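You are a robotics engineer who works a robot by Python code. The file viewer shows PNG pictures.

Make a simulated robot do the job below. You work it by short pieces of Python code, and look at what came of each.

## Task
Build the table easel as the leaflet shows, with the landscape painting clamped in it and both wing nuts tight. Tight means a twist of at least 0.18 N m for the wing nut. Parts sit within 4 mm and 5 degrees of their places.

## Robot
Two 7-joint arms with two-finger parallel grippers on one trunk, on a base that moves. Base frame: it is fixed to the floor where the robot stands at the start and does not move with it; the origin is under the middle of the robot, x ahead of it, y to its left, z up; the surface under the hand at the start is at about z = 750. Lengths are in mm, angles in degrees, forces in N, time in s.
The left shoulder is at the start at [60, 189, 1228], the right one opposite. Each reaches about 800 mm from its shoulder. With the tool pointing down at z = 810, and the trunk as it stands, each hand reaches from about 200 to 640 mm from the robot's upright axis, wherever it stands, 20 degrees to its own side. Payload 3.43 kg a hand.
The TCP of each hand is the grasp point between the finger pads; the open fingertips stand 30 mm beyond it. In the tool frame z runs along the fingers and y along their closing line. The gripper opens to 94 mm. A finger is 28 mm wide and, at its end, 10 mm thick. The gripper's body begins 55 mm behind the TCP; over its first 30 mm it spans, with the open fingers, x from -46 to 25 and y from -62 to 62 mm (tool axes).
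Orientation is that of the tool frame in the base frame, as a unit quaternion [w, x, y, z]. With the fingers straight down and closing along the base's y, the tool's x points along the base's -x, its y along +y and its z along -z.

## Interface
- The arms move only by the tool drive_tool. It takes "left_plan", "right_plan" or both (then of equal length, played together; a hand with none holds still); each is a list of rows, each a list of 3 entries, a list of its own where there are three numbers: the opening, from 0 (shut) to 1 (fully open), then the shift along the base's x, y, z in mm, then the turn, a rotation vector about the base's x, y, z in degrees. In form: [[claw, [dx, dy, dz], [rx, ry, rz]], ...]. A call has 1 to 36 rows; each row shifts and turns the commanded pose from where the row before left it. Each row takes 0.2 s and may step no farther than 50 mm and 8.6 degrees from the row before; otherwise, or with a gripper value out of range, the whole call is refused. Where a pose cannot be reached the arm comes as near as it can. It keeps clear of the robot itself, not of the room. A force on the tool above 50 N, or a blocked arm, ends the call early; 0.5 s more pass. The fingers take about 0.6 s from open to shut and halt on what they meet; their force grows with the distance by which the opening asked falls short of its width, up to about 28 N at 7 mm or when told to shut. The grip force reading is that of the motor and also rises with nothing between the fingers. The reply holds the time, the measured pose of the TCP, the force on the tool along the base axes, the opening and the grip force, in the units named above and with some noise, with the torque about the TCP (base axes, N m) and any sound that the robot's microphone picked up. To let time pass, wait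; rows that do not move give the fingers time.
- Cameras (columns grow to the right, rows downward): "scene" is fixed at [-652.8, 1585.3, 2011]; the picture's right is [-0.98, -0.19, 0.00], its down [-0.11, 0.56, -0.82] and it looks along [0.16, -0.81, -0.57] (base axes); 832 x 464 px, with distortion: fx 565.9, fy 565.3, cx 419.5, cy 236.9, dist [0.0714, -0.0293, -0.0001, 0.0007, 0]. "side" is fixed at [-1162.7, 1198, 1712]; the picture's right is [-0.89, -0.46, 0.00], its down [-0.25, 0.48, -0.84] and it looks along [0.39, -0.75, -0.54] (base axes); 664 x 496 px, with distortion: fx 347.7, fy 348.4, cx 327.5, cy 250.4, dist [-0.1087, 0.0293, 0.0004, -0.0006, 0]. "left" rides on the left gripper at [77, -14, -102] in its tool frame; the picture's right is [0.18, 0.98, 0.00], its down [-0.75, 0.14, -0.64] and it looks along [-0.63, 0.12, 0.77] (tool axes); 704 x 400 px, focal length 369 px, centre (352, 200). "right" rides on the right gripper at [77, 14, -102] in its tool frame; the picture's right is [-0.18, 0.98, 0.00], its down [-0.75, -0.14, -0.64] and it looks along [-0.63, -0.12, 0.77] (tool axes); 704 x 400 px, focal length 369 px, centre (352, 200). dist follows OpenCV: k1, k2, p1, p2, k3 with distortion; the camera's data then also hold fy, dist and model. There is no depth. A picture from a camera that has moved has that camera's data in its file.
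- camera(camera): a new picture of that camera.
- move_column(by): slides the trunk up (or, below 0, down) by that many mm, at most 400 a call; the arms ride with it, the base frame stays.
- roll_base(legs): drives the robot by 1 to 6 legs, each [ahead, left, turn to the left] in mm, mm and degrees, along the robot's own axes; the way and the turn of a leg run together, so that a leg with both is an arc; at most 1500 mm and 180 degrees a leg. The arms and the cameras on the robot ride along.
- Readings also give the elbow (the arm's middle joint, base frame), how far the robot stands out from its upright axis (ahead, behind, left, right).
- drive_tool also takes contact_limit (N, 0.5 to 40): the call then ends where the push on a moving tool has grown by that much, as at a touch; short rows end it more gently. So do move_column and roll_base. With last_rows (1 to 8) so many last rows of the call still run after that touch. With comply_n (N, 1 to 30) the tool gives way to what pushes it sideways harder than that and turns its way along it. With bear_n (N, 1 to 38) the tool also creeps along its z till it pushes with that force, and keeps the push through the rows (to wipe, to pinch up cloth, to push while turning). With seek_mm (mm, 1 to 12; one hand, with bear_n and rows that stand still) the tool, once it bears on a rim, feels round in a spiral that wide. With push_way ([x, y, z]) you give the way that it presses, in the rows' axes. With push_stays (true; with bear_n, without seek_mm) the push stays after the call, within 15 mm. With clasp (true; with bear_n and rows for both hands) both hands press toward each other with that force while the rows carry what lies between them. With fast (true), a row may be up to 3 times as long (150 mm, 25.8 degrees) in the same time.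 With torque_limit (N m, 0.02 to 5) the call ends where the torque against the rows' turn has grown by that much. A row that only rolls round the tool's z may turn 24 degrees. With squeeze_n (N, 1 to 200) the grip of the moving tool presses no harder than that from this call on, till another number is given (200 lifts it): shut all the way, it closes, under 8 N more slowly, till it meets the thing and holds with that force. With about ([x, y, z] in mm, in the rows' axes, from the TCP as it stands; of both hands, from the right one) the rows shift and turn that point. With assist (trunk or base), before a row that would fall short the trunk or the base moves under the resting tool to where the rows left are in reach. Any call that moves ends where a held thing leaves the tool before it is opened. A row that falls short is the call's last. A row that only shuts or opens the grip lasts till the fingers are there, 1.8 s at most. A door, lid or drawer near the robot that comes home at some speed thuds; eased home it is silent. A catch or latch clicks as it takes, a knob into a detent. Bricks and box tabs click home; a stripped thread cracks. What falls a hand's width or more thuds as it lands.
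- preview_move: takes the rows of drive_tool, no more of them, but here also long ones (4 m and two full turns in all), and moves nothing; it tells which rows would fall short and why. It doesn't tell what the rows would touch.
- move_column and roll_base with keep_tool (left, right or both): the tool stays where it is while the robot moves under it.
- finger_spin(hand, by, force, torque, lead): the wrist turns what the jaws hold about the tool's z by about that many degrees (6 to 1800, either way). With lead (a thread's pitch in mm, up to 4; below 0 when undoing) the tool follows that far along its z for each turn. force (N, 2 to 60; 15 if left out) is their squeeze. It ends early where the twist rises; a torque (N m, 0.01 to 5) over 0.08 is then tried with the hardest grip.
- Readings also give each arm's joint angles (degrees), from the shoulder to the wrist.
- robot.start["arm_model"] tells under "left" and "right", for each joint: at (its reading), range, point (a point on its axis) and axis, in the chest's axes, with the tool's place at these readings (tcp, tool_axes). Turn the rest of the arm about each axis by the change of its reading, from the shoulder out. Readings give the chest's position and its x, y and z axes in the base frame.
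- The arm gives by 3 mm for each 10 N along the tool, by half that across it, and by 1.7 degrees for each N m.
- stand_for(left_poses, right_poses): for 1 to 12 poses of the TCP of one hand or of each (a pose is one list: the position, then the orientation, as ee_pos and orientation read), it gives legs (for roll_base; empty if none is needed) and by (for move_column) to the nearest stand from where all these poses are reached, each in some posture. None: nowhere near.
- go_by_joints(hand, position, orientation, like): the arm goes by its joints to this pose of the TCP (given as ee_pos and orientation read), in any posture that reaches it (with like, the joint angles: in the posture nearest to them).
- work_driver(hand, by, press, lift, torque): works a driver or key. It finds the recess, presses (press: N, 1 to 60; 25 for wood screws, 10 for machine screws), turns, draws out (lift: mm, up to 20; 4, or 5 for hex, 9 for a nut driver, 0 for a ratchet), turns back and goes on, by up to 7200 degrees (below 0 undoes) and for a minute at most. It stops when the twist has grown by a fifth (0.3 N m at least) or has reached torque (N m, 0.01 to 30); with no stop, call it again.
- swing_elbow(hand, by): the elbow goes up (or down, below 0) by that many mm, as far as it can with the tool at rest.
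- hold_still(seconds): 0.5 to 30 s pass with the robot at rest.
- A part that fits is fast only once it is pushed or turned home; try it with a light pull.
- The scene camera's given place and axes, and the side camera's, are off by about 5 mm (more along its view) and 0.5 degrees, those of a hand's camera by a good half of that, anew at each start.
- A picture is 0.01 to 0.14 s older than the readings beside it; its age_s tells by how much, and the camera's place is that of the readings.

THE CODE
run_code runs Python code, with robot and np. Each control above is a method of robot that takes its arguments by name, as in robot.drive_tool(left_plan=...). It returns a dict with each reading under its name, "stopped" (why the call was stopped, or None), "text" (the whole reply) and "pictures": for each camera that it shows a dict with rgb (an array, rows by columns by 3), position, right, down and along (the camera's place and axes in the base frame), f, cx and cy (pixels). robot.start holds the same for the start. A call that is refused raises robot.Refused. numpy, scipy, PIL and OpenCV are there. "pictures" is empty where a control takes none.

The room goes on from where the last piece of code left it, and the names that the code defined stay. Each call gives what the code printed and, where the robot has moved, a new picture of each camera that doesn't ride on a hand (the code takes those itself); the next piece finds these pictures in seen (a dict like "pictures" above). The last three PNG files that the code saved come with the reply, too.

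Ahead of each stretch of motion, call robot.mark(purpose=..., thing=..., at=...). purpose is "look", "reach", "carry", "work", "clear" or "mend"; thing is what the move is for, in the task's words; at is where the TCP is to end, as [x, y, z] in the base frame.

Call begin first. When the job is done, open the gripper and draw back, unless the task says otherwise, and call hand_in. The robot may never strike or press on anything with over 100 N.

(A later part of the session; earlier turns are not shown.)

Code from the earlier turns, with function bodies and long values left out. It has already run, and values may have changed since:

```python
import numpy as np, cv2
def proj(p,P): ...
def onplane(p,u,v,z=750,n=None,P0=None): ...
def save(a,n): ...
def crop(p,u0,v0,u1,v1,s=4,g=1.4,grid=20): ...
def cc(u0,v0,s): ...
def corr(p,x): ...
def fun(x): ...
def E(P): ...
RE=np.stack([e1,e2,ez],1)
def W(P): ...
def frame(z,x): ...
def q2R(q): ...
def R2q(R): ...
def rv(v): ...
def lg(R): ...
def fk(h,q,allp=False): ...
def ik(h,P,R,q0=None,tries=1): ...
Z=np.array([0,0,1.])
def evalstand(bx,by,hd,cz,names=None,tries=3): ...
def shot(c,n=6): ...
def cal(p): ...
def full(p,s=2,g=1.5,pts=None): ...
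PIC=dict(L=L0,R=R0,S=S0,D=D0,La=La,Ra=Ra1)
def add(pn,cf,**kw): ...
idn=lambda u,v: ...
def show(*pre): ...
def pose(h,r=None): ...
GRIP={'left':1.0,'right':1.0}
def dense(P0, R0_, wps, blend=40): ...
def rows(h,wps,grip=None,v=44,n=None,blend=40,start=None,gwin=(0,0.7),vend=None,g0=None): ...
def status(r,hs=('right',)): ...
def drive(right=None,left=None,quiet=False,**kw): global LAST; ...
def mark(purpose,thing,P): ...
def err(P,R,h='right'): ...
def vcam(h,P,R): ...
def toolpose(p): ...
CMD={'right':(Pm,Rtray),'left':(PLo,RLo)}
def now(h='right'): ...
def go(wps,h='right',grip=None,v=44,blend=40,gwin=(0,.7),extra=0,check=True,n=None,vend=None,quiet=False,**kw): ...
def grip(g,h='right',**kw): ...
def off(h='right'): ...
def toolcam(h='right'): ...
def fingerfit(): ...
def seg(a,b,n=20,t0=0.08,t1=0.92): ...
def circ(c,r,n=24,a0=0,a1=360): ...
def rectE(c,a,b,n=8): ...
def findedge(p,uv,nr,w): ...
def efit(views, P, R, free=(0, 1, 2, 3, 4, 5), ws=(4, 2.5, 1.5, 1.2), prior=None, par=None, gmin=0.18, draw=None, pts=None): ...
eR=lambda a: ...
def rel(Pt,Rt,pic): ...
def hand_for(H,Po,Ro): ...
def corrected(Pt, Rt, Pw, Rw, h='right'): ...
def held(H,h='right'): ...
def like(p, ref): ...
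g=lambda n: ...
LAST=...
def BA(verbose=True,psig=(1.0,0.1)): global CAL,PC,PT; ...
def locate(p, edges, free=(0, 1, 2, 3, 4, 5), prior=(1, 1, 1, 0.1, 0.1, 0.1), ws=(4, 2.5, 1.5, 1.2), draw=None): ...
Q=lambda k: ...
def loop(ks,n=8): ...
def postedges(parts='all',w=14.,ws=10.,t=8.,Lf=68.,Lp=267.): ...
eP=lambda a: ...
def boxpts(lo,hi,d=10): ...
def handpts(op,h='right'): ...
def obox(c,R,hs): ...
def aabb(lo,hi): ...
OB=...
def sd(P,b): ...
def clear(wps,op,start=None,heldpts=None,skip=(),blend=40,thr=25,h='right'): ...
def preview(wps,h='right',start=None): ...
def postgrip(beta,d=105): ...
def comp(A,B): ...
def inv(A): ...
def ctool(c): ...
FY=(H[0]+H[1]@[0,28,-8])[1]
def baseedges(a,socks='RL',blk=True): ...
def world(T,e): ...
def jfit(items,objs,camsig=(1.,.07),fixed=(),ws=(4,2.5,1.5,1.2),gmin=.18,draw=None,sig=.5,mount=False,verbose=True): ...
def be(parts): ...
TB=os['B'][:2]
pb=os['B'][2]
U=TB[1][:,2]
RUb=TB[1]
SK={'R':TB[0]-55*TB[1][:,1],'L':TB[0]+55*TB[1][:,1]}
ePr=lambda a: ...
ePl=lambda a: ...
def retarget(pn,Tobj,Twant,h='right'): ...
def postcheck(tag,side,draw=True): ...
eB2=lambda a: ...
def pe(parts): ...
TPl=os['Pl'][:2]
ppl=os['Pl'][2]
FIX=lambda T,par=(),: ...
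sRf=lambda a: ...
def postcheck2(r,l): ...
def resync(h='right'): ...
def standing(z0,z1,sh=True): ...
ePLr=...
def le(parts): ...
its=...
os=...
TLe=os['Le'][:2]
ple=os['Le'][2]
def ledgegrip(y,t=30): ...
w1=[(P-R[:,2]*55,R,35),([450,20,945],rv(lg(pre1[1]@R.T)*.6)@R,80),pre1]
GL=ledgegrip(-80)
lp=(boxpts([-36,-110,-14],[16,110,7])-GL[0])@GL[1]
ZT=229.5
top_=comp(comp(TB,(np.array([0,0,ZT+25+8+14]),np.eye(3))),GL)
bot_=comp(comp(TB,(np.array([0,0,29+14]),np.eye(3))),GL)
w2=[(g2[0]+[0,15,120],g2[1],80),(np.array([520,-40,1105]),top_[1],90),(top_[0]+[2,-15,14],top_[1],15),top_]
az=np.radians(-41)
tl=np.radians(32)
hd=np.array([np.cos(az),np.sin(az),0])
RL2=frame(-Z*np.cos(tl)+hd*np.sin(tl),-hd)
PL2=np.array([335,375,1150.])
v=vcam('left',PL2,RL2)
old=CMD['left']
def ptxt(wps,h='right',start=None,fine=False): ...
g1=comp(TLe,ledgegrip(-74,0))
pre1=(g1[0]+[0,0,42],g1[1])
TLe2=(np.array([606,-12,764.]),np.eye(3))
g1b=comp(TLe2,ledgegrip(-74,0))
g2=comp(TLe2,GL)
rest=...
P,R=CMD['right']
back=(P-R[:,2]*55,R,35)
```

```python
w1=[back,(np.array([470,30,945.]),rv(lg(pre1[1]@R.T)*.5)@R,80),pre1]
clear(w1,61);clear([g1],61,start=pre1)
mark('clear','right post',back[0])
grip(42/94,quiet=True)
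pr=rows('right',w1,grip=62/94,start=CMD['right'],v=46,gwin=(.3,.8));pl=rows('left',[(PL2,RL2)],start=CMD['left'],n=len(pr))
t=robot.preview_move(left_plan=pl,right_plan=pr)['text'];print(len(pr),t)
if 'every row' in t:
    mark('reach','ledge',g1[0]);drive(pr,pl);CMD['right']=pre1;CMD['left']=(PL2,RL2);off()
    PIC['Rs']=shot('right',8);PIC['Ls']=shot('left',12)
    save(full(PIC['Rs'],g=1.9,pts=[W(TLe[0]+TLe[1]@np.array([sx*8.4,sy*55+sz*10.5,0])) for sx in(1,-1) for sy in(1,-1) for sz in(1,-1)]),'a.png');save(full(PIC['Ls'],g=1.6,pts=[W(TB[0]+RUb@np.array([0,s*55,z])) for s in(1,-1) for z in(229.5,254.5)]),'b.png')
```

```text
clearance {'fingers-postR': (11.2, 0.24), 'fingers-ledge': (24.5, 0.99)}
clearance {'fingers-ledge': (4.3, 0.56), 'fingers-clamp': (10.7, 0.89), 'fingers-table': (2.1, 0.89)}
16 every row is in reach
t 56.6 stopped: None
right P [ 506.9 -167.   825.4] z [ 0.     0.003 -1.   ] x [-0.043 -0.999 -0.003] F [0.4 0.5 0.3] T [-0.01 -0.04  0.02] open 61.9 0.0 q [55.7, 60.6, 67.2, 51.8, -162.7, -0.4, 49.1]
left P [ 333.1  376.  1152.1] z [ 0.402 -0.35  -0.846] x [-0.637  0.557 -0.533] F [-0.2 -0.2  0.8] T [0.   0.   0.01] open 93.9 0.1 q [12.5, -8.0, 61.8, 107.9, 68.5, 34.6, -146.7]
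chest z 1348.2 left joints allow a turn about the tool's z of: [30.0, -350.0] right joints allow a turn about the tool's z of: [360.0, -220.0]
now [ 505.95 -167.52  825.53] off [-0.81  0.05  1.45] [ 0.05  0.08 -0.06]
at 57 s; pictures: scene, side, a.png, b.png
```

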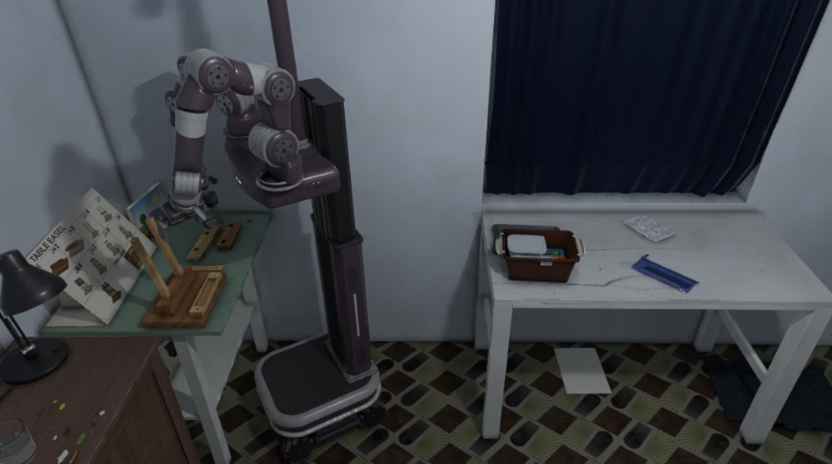

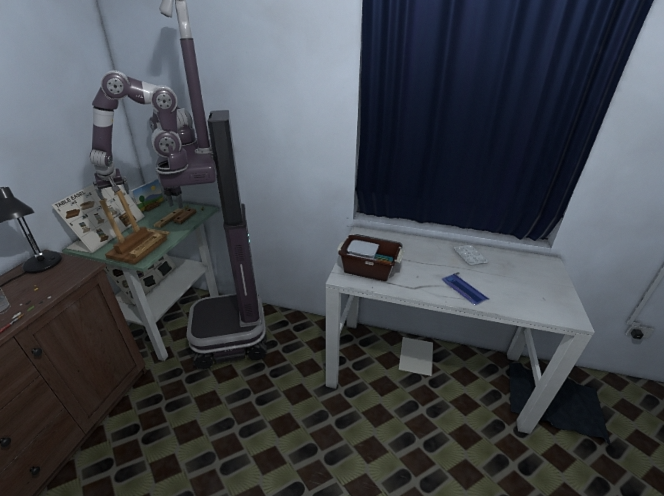

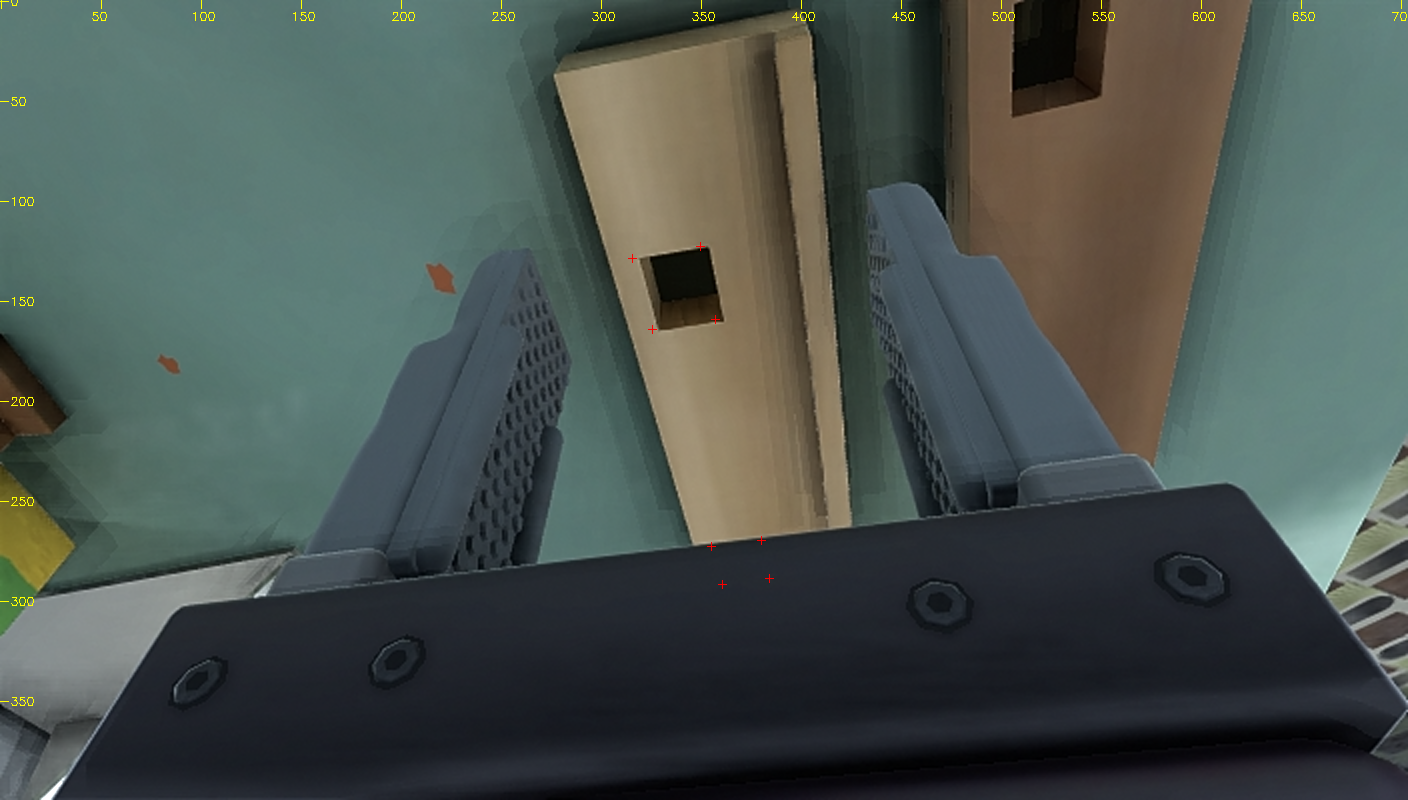

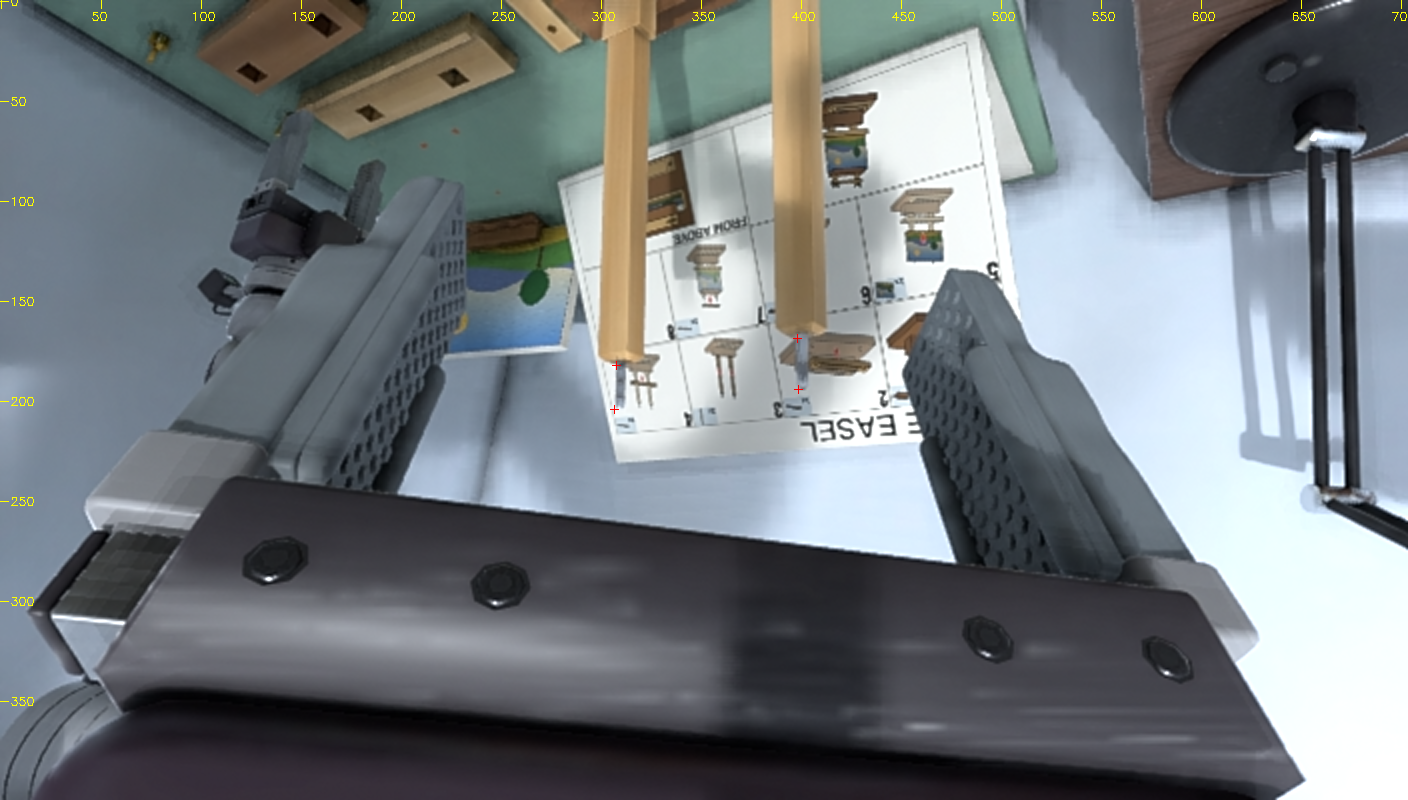

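```python
eLs=le('hR eR back=-110:20 lipf=-110:20 lipb=-110:20')(ple)
os=jfit([('Rs','Le',eLs)],dict(Le=dict(T=TLe,s=[.7,.7,.2,.05,.05,.2])),ws=(6,3,1.5,1.2),draw=['Rs'])
def fing(G): return (G[0]-G[1][:,1]*FY,G[1])
def toward(pn,want,h='right'):
    T=ctool(PC[pn]);return CMD[h][0]+(want[0]-T[0]),want[1]@T[1].T@CMD[h][1]
g1c=toward('Rs',comp(os['Le'][:2],fing(ledgegrip(-74,0))));print(g1c[0]-CMD['right'][0])
print(ptxt([g1c]+rest[1:]))
mark('reach','ledge',g1c[0])
go([g1c],v=22,quiet=True)
PIC['Rt']=shot('right',4)
os=jfit([('Rt','Le',le('hR eR back=-110:-90 lipf=-110:-90 lipb=-110:-20')(ple))],dict(Le=dict(T=os['Le'][:2],s=[.7,.7,.2,.05,.05,.2])),ws=(6,3,1.5,1.2))
h=comp(inv(ctool(PC['Rt'])),os['Le'][:2]);print(h[0],inv(ledgegrip(-74,0))[0])
if np.abs(h[0]-inv(ledgegrip(-74,0))[0]).max()<3:
    drive(right=[[54/94,[0,0,0],[0,0,0]],[48/94,[0,0,0],[0,0,0]],[42/94,[0,0,0],[0,0,0]]])
PIC['Ru']=shot('right',6);save(full(PIC['Ru'],g=1.9),'a.png')
```

```text
med [('Rs', 'Le', 80, 0.2)]
  Rs [-1.08 -0.27  0.49  0.01 -0.02 -0.01]
  Le [-0.53  0.05  0.02  0.    0.   -0.1 ] sd [0.58 0.58 0.2  0.05 0.05 0.09]
[ -0.63222309   0.18543445 -42.86187374]
every row is in reach
med [('Rt', 'Le', 51, 0.37)]
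  Rt [-0.63  0.21  0.2   0.02  0.   -0.03]
  Le [-0.33 -0.08  0.    0.01  0.   -0.26] sd [0.58 0.58 0.2  0.05 0.05 0.11]
[-73.67700469 -10.6017003   16.49326716] [-74.  -10.   18.3]
t 58.8 stopped: None
right P [ 505.2 -168.   780.8] z [ 0.008  0.003 -1.   ] x [-0.045 -0.999 -0.004] F [-0.2 -0.2  0.9] T [-0.04 -0.03  0.01] open 51.6 27.6 q [56.1, 71.0, 65.0, 42.7, -161.5, -1.1, 47.5]
chest z 1341.4 right joints allow a turn about the tool's z of: [360.0, -220.0]
at 59 s; pictures: scene, side, e0.png, a.png
```

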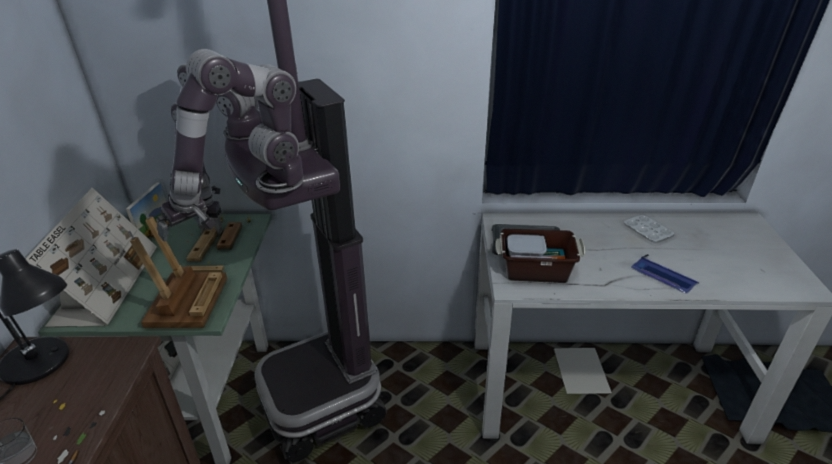

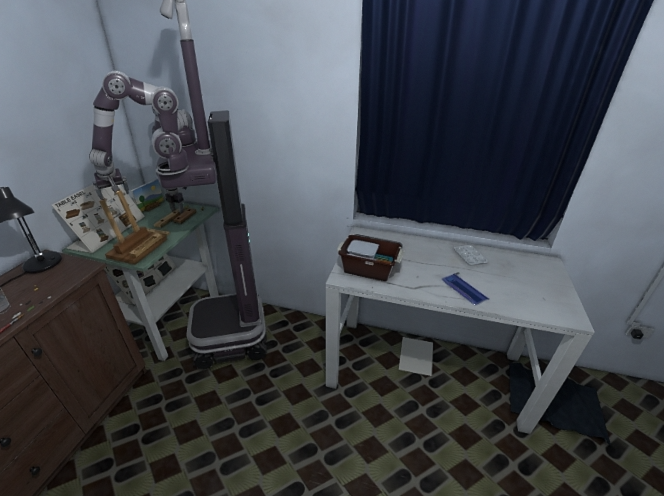

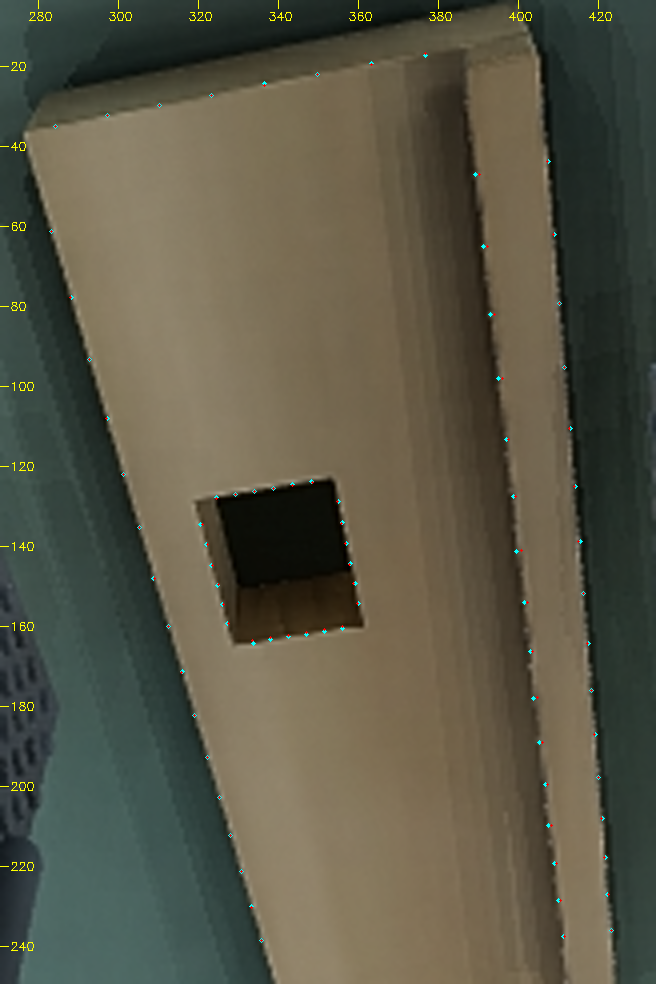

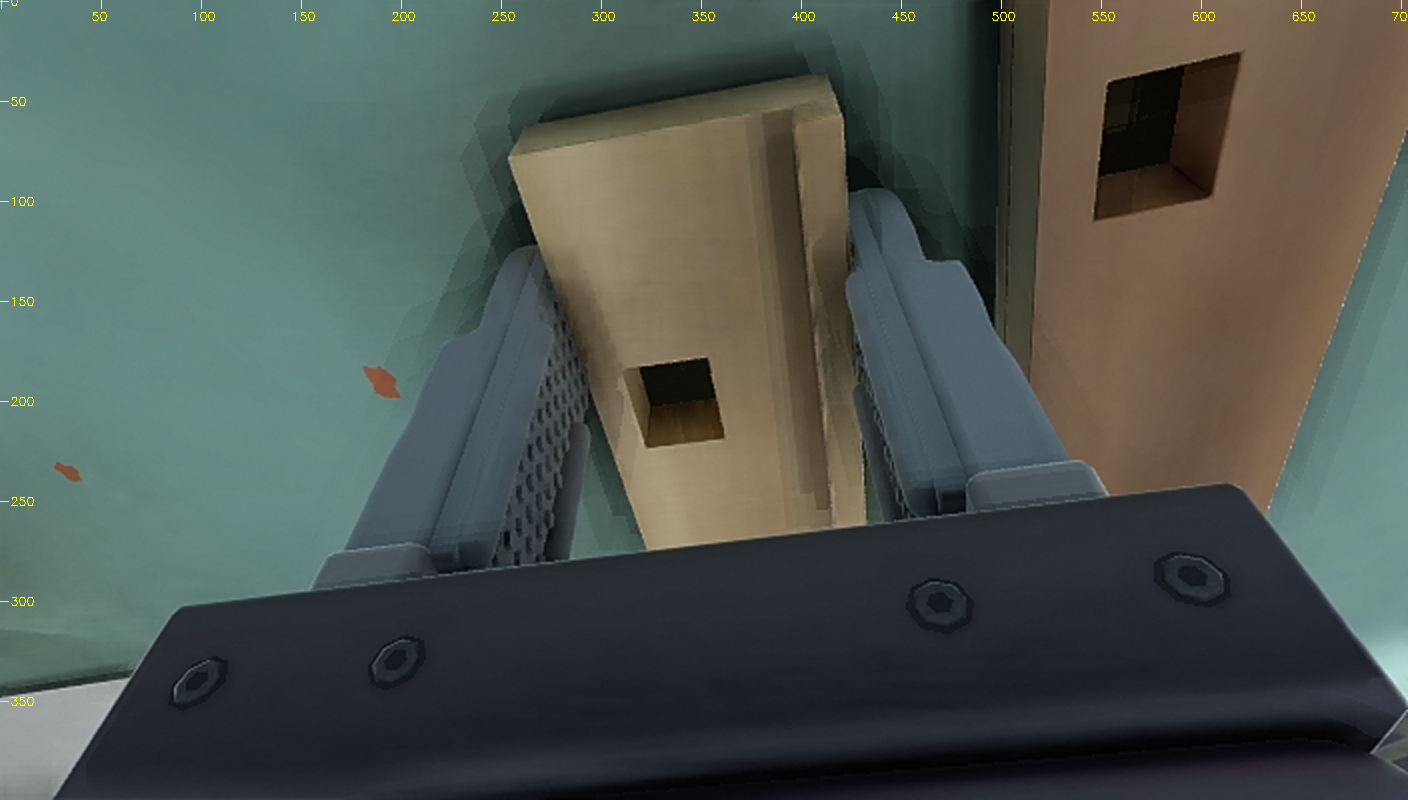

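```python
P,R=CMD['right'];R2=rv([0,0,2.4])@R
Pset=np.array([596.,-86.,P[2]+0.8])
mark('carry','ledge',Pset)
go([(P+[8,4,32],R,25),(Pset+[-6,-4,32],R2,25),(Pset,R2)],v=36,vend=3.5)
PIC['Rv']=shot('right',4)
h=comp(inv(ctool(PC['Rt'])),os['Le'][:2]);h=(h[0]+[0,.9,0],h[1])
os=jfit([('Rv','Le',le('hR eR back=-110:-90 lipf=-110:-90 lipb=-110:-20')(ple))],dict(Le=dict(T=comp(ctool(cal(PIC['Rv'])),h),s=[.7,.7,.7,.5,.2,.3])),ws=(6,3,1.5,1.2),camsig=(.01,.01))
print(os['Le'][0],lg(os['Le'][1]))
save(full(PIC['Rv'],g=1.9),'a.png')
```

```text
t 60.7 stopped: None
right P [595.1 -86.  783.6] z [ 0.004 -0.002 -1.   ] x [-0.001 -1.     0.002] F [ 0.2  0.5 -0.9] T [-0.08 -0.01 -0.01] open 51.8 27.3 q [36.6, 94.4, 9.2, 76.3, -152.6, 0.2, 55.6]
chest z 1342.4 right joints allow a turn about the tool's z of: [360.0, -240.0]
med [('Rv', 'Le', 51, 0.35)]
  Le [ 0.35  0.66 -0.13  0.33  0.03 -0.15] sd [0.17 0.12 0.26 0.21 0.2  0.11]
[605.54447798 -12.93076216 766.26109347] [ 0.11863993 -0.24953011 -0.24262499]
at 61 s; pictures: scene, side, a.png
```

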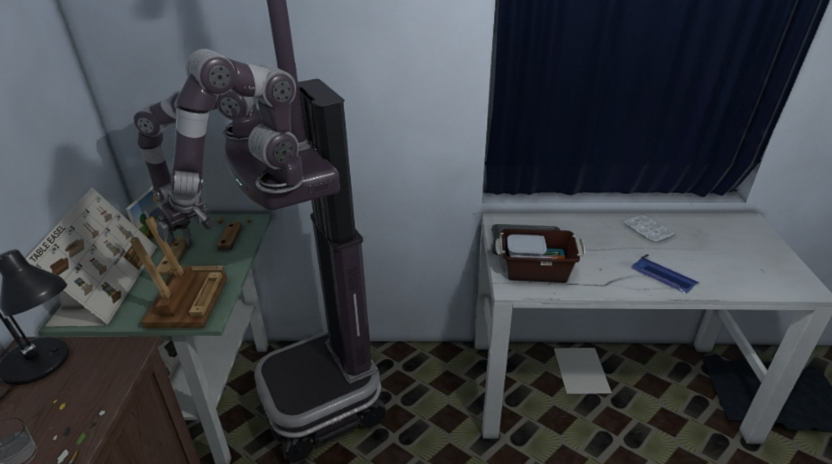

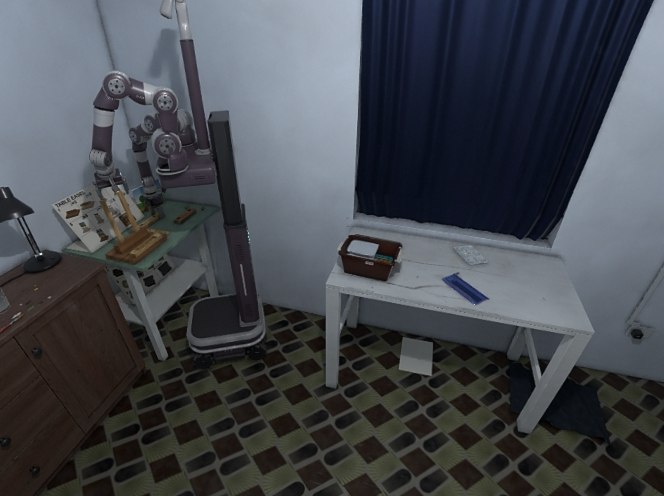

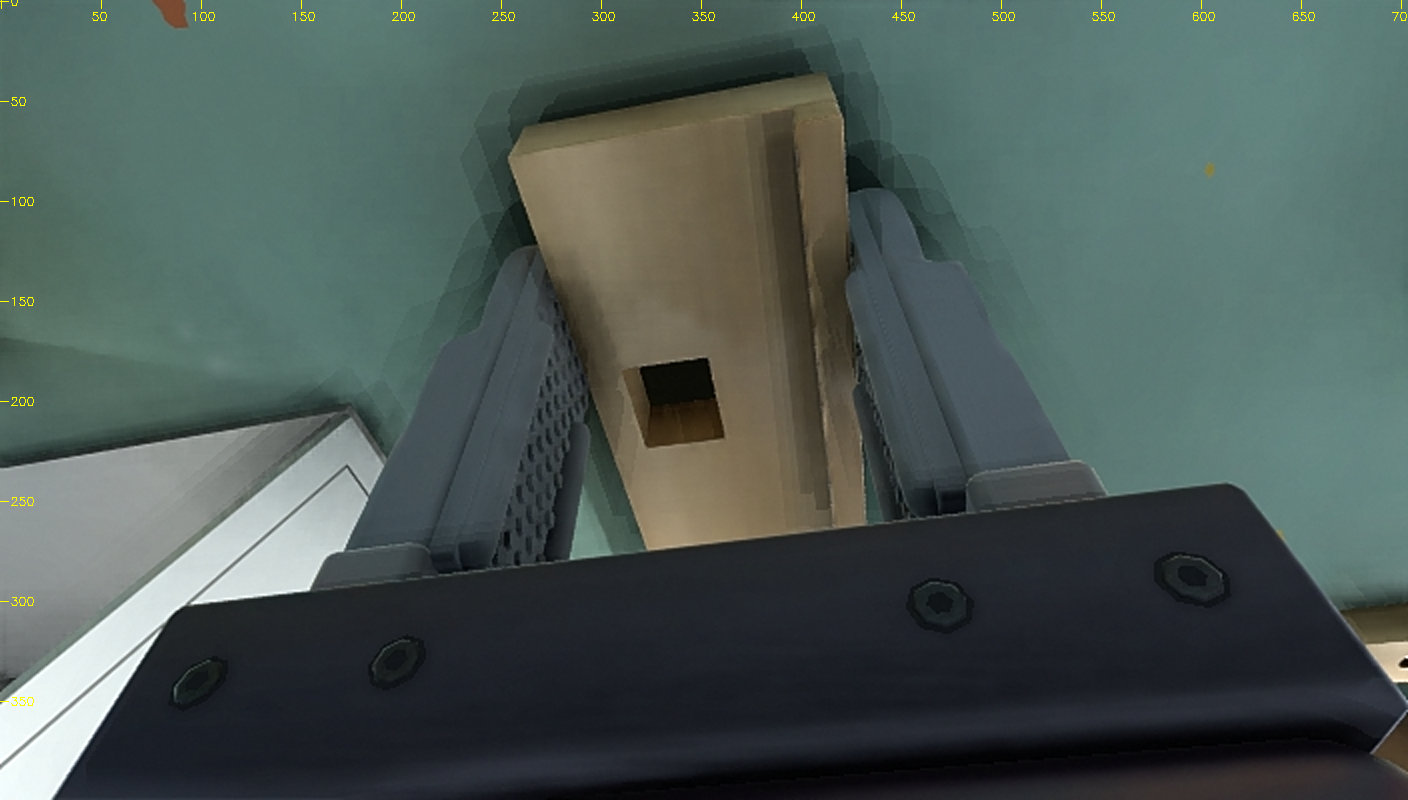

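```python
PC['Rv']=cal(PIC['Rv']);TLe2=(np.r_[os['Le'][0][:2],764.],rv([0,0,lg(os['Le'][1])[2]]))
P,R=CMD['right'];T=ctool(PC['Rv']);g2=toward('Rv',comp(TLe2,fing(GL)));print(g2[0]-P)
top_=comp(comp(TB,(np.array([1,0,ZT+25+6+14]),np.eye(3))),fing(GL))
w2=[(g2[0]+[-5,5,200],g2[1],120),(np.array([530,-55,1142]),top_[1],70),(top_[0]+[2,-20,12],top_[1],15),top_]
clear([g2],62,start=(P,R),skip=('ledge',));clear(w2,52,start=g2,heldpts=lp,skip=('ledge',))
t=ptxt([g2]+w2+[bot_]);print(t)
if 'every' in t:
    go([(P-[0,0,1.8],R)],n=1,quiet=True,check=False);grip(61/94,quiet=True)
    mark('reach','ledge',g2[0])
    go([((P+g2[0])/2+[0,0,1.5],rv([15,0,0])@R,20),g2],v=40,extra=1)
    PIC['Rw']=shot('right',6)
    eLw=le('hR hL eR back=-110:-90 back=20:110 lipb=-110:100 eL')(ple)
    os=jfit([('Rw','Le',eLw)],dict(Le=dict(T=TLe2,s=[.7,.7,.2,.05,.05,.3])),ws=(6,3,1.5,1.2),draw=['Rw'])
    print(comp(inv(ctool(PC['Rw'])),os['Le'][:2])[0],inv(fing(GL))[0])
```

```text
[ 2.15593494e-03 -2.06547654e+01  2.26797279e+00]
clearance {'fingers-table': (0.4, 0.55)}
clearance {'fingers-table': (1.2, 0.0), 'held-table': (-1.1, 0.0), 'held-plate': (24.3, 0.05), 'held-postR': (6.5, 0.99), 'held-postL': (6.5, 0.99), 'fingers-postR': (22.5, 0.99)}
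every row is in reach
t 63.9 stopped: None
right P [ 596.3 -108.4  785.8] z [ 0.001  0.501 -0.866] x [-0.006 -0.865 -0.501] F [ 0.  -0.5  0.3] T [-0.    0.03  0.03] open 60.7 0.1 q [55.7, 95.8, 31.8, 35.1, -135.9, -40.5, 24.6]
chest z 1352.2 right joints allow a turn about the tool's z of: [150.0, -200.0]
med [('Rw', 'Le', 99, 0.16)]
  Rw [ 0.89 -0.18 -0.25  0.02  0.01  0.01]
  Le [ 0.45  0.07 -0.    0.01 -0.    0.11] sd [0.58 0.58 0.2  0.04 0.05 0.08]
[-71.66483741 -11.1707796   66.08378032] [-71.6320323   -9.67818004  65.9296806 ]
at 64 s; pictures: scene, side, e0.png
```

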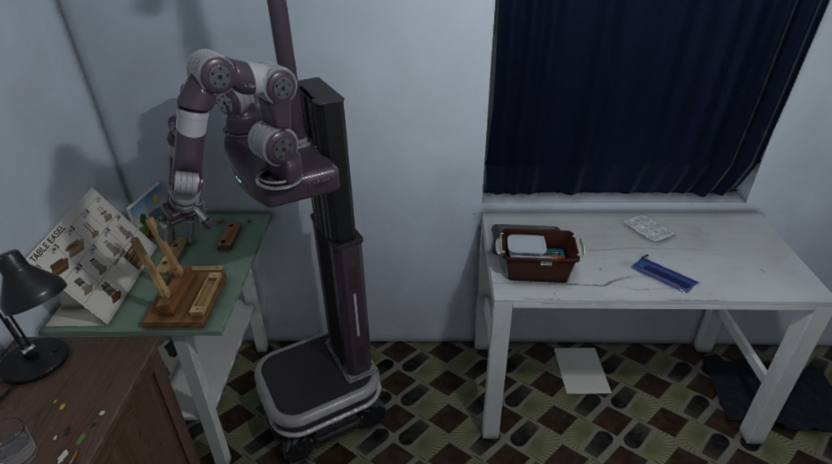

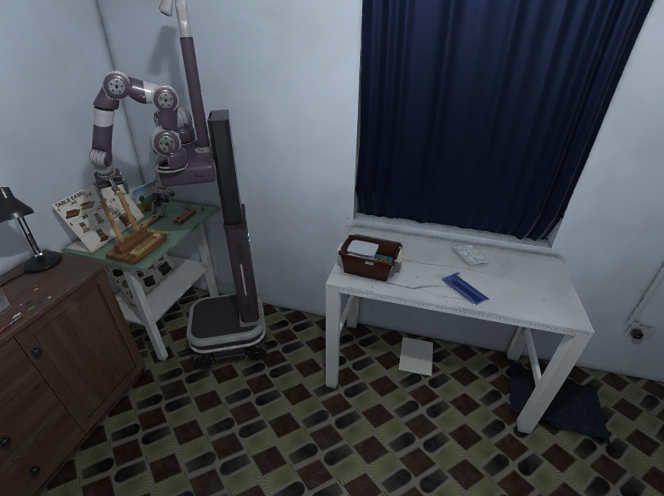

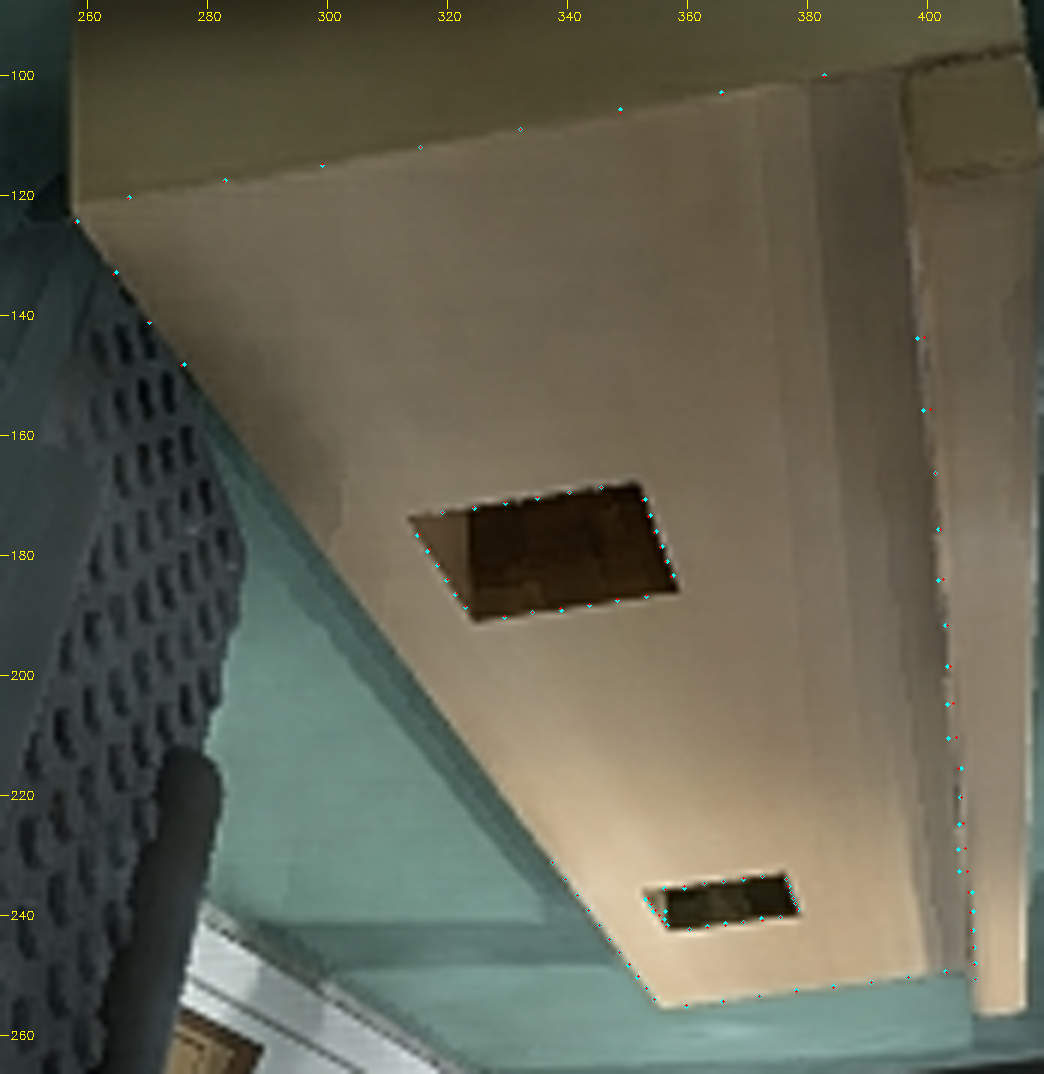

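```python
drive(right=[[54/94,[0,0,0],[0,0,0]],[48/94,[0,0,0],[0,0,0]],[42/94,[0,0,0],[0,0,0]]],quiet=True)
PIC['Rx']=shot('right',4)
os=jfit([('Rx','Le',eLw)],dict(Le=dict(T=comp(ctool(cal(PIC['Rx'])),inv(fing(GL))),s=[1,1,1,.5,.3,.3])),ws=(6,3,1.5,1.2),camsig=(.01,.01))
HL=comp(inv(ctool(PC['Rx'])),os['Le'][:2]);print(HL[0],lg(HL[1]@GL[1]),LAST['right_opening'],LAST['right_grasp_force'])
top_=comp(comp(TB,(np.array([1,0,ZT+25+7+14]),np.eye(3))),inv(HL))
w2=[(CMD['right'][0]+[-5,5,200],CMD['right'][1],120),(np.array([530,-55,1142]),top_[1],70),(top_[0]+[2,-20,12],top_[1],15),top_]
if np.abs(HL[0]-inv(fing(GL))[0]).max()<3:
    mark('carry','ledge',bot_[0]);go(w2,v=46,extra=1);off()
    PIC['Ry']=shot('right',8);PIC['Ly']=shot('left',12)
    save(full(PIC['Ry'],g=1.7),'a.png');save(crop(PIC['Ly'],215,90,480,280,s=5,g=1.4),'b.png')
```

```text
med [('Rx', 'Le', 99, 0.17)]
  Le [ 0.24  0.17  0.04 -0.09 -0.19 -0.18] sd [0.07 0.35 0.14 0.06 0.2  0.05]
[-71.80439958  -9.91898383  65.97867697] [0.25816219 0.0942974  0.06184224] 51.4 27.1
t 68.4 stopped: None
right P [ 524.3  147.5 1120.7] z [-0.137  0.5   -0.855] x [-0.09  -0.866 -0.492] F [ 0.9 -0.3 -0.6] T [-0.13 -0.02  0.  ] open 51.4 26.8 q [12.7, 12.0, 53.9, 95.9, -116.0, -35.3, 51.1]
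chest z 1353.9 right joints allow a turn about the tool's z of: [130.0, -240.0]
now [ 524.11  147.75 1121.03] off [-0.33  0.47  1.15] [-0.2  -0.3  -0.47]
at 68 s; pictures: scene, side, a.png, b.png
```

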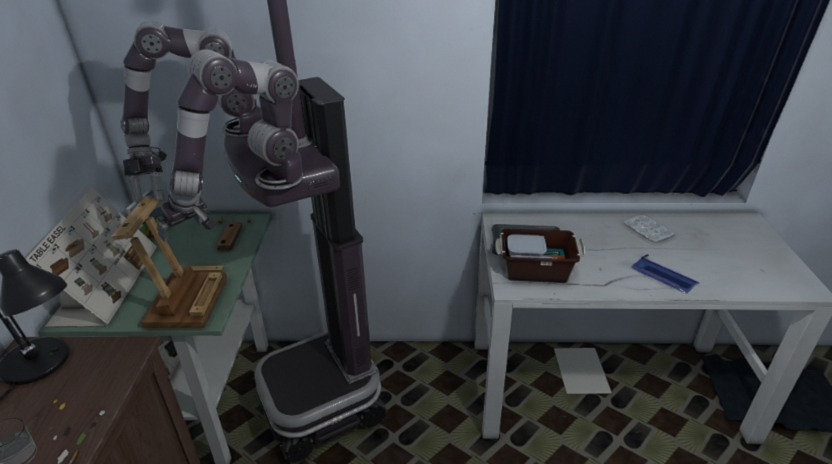

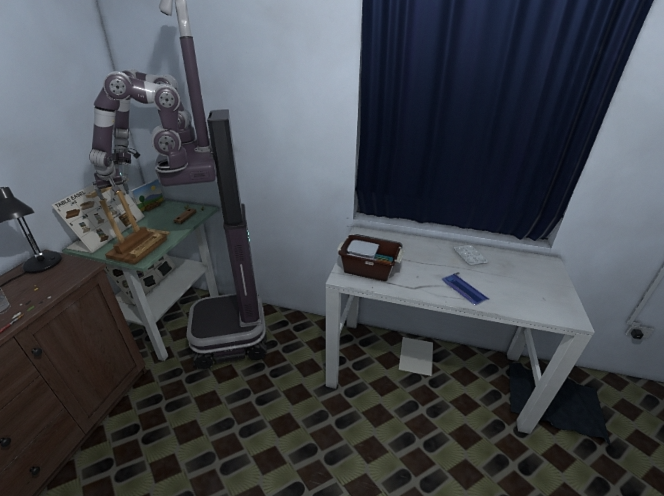

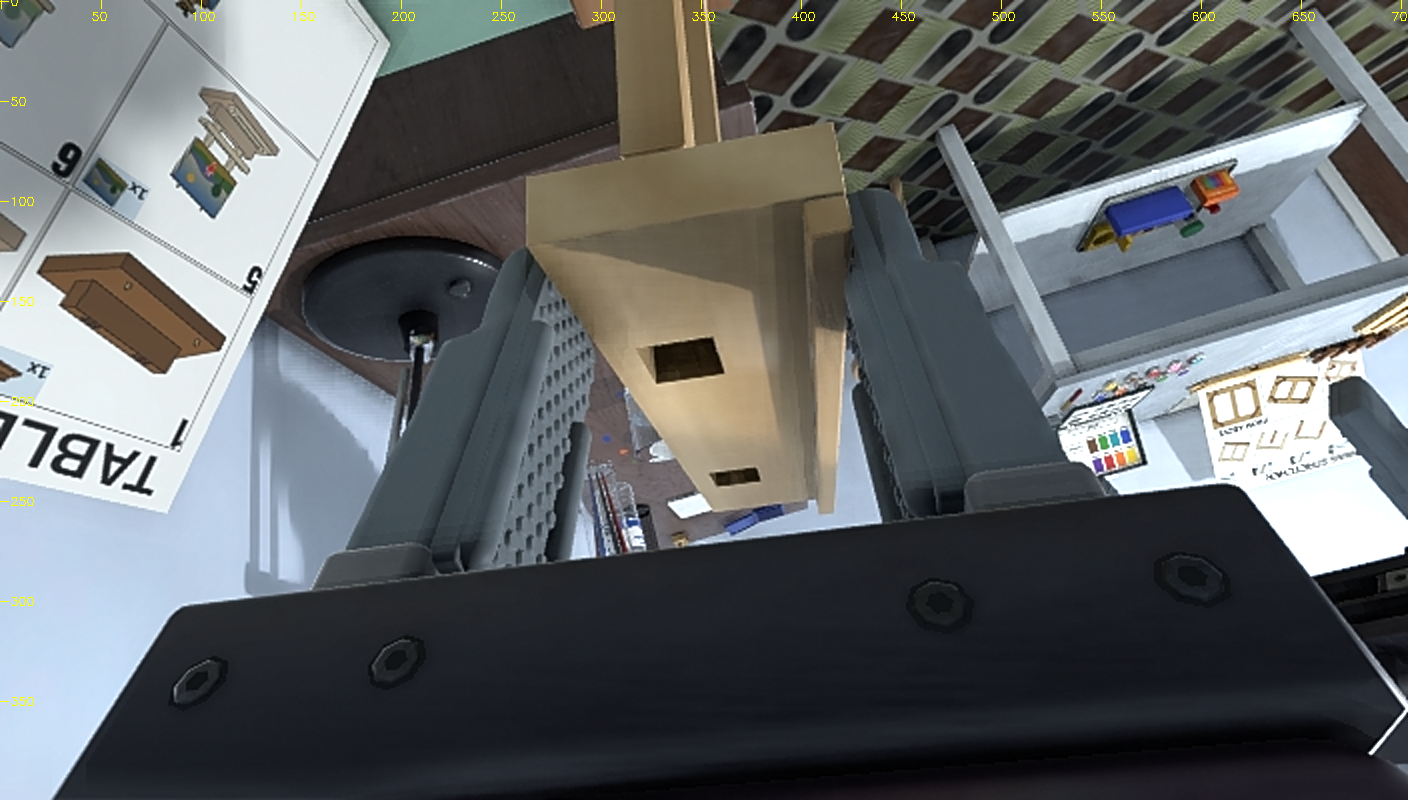

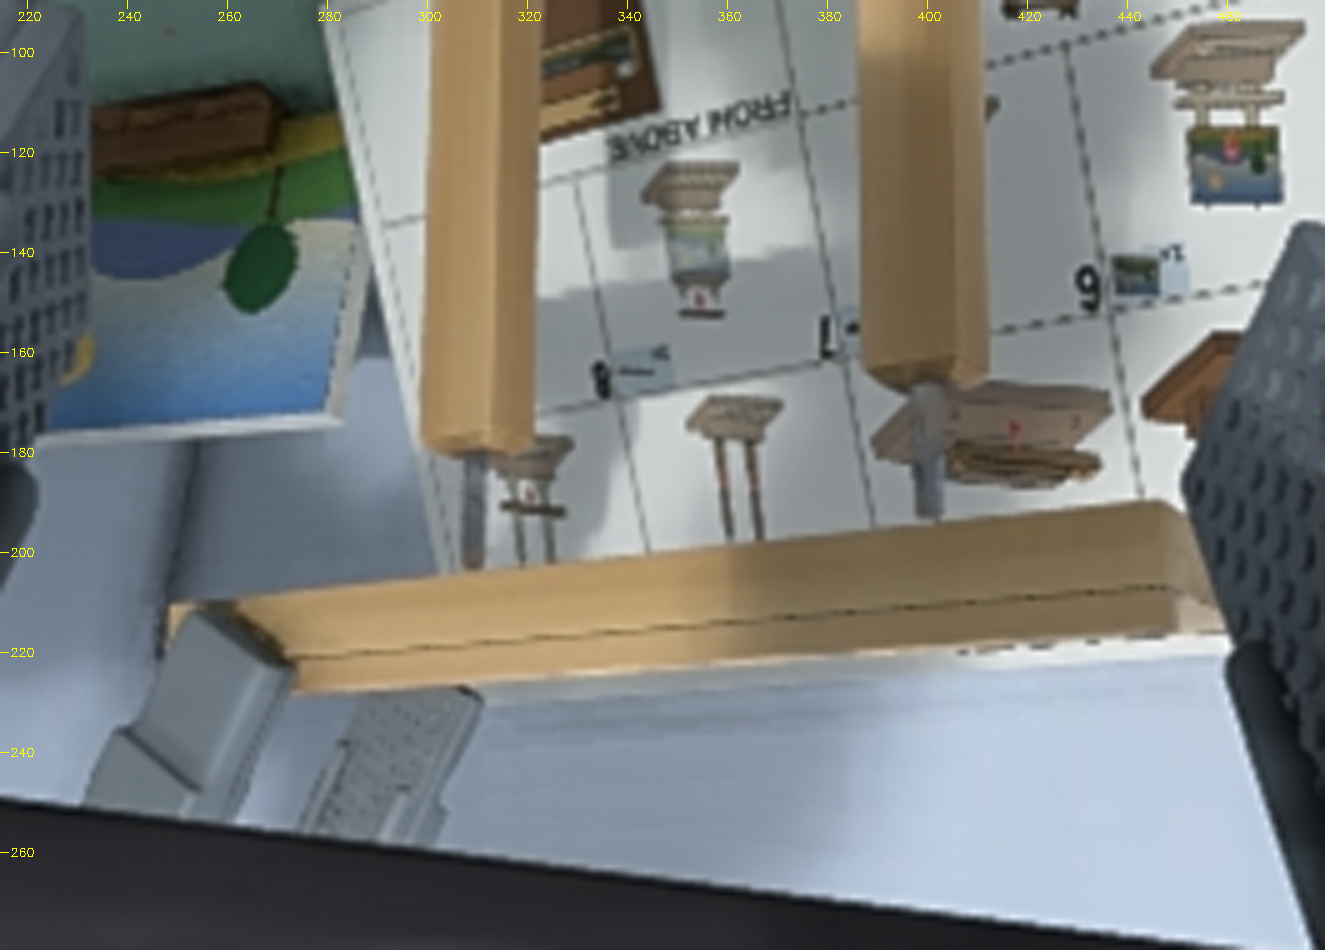

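```python
def postL_edges(z0,z1,stud=True,top=True):
    def fn(a):
        t,w,Lc,Ls=a
        e=[seg([-t,-w,z0],[-t,-w,z1],16,0,1),seg([t,w,z0],[t,w,z1],16,0,1),seg([-t,w,max(z0,z1-60)],[-t,w,z1],8,0,1)]
        if stud:
            n=np.array([.6,.8,0]);e+=[seg(s*3*n+[0,0,Lc+9],s*3*n+[0,0,Ls-3],6,0,1) for s in(1,-1)]
        if top: e+=[seg([-t,-w,Lc],[-t,w,Lc],5,.2,.8)]
        return np.vstack(e)
    return fn
def postR_edges(z0,z1,back=True):
    return lambda a:np.vstack(([seg([a[0],-a[1],z0],[a[0],-a[1],z1],12,0,1)] if back else [])+[seg([-a[0],-a[1],z0],[-a[0],-a[1],z1],12,0,1),seg([-a[0],a[1],z0],[-a[0],a[1],z1],12,0,1)])
def leL(a):
    hx,hy,xb,xf,hl,lh,lw,t=a
    return np.vstack([seg([xf,-60,-t],[xf,hl,-t],20),seg([xf,-70,0],[xf,hl,0],0+1)[:0],seg([xf,-70,lh],[xf,20,lh],10),seg([xf,hl,-t],[xf,hl,lh],6),seg([xf,hl,-t],[0,hl,-t],5)])
eLy=le('hR hL eR bR back=-110:-90 back=20:110 lipb=-110:100 eL')
POST=lambda k,T=None:dict(T=T or (SK[k]-39.1*U,RUb),s=[.15,.15,.3,.5,.5,.3],par=[8,10,265.5,294],ps=[.15,.15,1.5,2])
its=[('Ry','Le',eLy),('Ly','Le',leL),('Ly','PL',postL_edges(80,260)),('Ly','PR',postL_edges(80,260)),('Ry','PR',postR_edges(208,250)),('Ry','PL',postR_edges(105,160,False)),('Lr','PL',standing(72,140)),('Rr','PL',ePLr)]
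os=jfit(its,dict(Le=dict(T=comp(ctool(cal(PIC['Ry'])),HL),s=[1.5,1.5,1.5,.5,.3,.3],par=ple,ps=[.1,.1,.1,.1,.1,.4,.3,.3]),PL=POST('L'),PR=POST('R')),fixed=('Lr','Rr'),ws=(5,3,1.5,1.2),draw=['Ry','Ly'])
def report(os,z=266,key='Le'):
    T=os[key][:2];d=comp(inv(TB),T);print(key,'in base',d[0].round(2),lg(d[1]).round(2))
    for k in('PR','PL'):
        X=os[k][0]+os[k][1][:,2]*z;ax=T[1].T@os[k][1][:,2];q=T[1].T@(X-T[0])
        print(k,'top in base',(RUb.T@(X-TB[0])).round(2),'in part',q.round(2),'axis',np.degrees(ax[:2]).round(2),os[k][2].round(1))
report(os)
```

```text
med [('Ry', 'Le', 107, 0.17), ('Ly', 'Le', 41, 0.2), ('Ly', 'PL', 55, 0.28), ('Ly', 'PR', 57, 0.23), ('Ry', 'PR', 30, 0.12), ('Ry', 'PL', 23, 0.23), ('Lr', 'PL', 40, 0.15), ('Rr', 'PL', 48, 0.29)]
  Ry [-0.12 -0.6   0.59 -0.   -0.01 -0.01]
  Ly [-0.76 -0.37  0.47 -0.    0.    0.01]
  Le [ 0.13  0.59 -0.74 -0.01 -0.1  -0.05  0.04  0.   -0.01 -0.02 -0.    0.55
 -0.13  0.23] sd [0.28 0.39 0.58 0.08 0.19 0.08 0.08 0.1  0.08 0.1  0.09 0.22 0.16 0.14]
  PL [-0.16  0.01 -0.03  0.07  0.39 -0.01 -0.05 -0.03  2.48  0.  ] sd [0.12 0.11 0.17 0.07 0.06 0.21 0.13 0.09 0.68 2.  ]
  PR [-0.04 -0.04  0.04  0.01  0.46  0.01  0.01  0.06  1.01 -0.  ] sd [0.15 0.15 0.3  0.1  0.07 0.23 0.06 0.11 0.72 2.  ]
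Le in base [  1.55   0.92 275.7 ] [-0.13 -0.4  -0.55]
PR top in base [  2.08 -55.11 226.93] in part [  0.73 -55.91 -48.89] axis [ 0.86 -0.13] [  8.   10.1 266.5 294. ]
PL top in base [  1.65  54.69 226.87] in part [ -0.76  53.88 -48.71] axis [ 0.79 -0.19] [  7.9  10.  268.  294. ]
at 68 s; pictures: e0.png, e1.png
```

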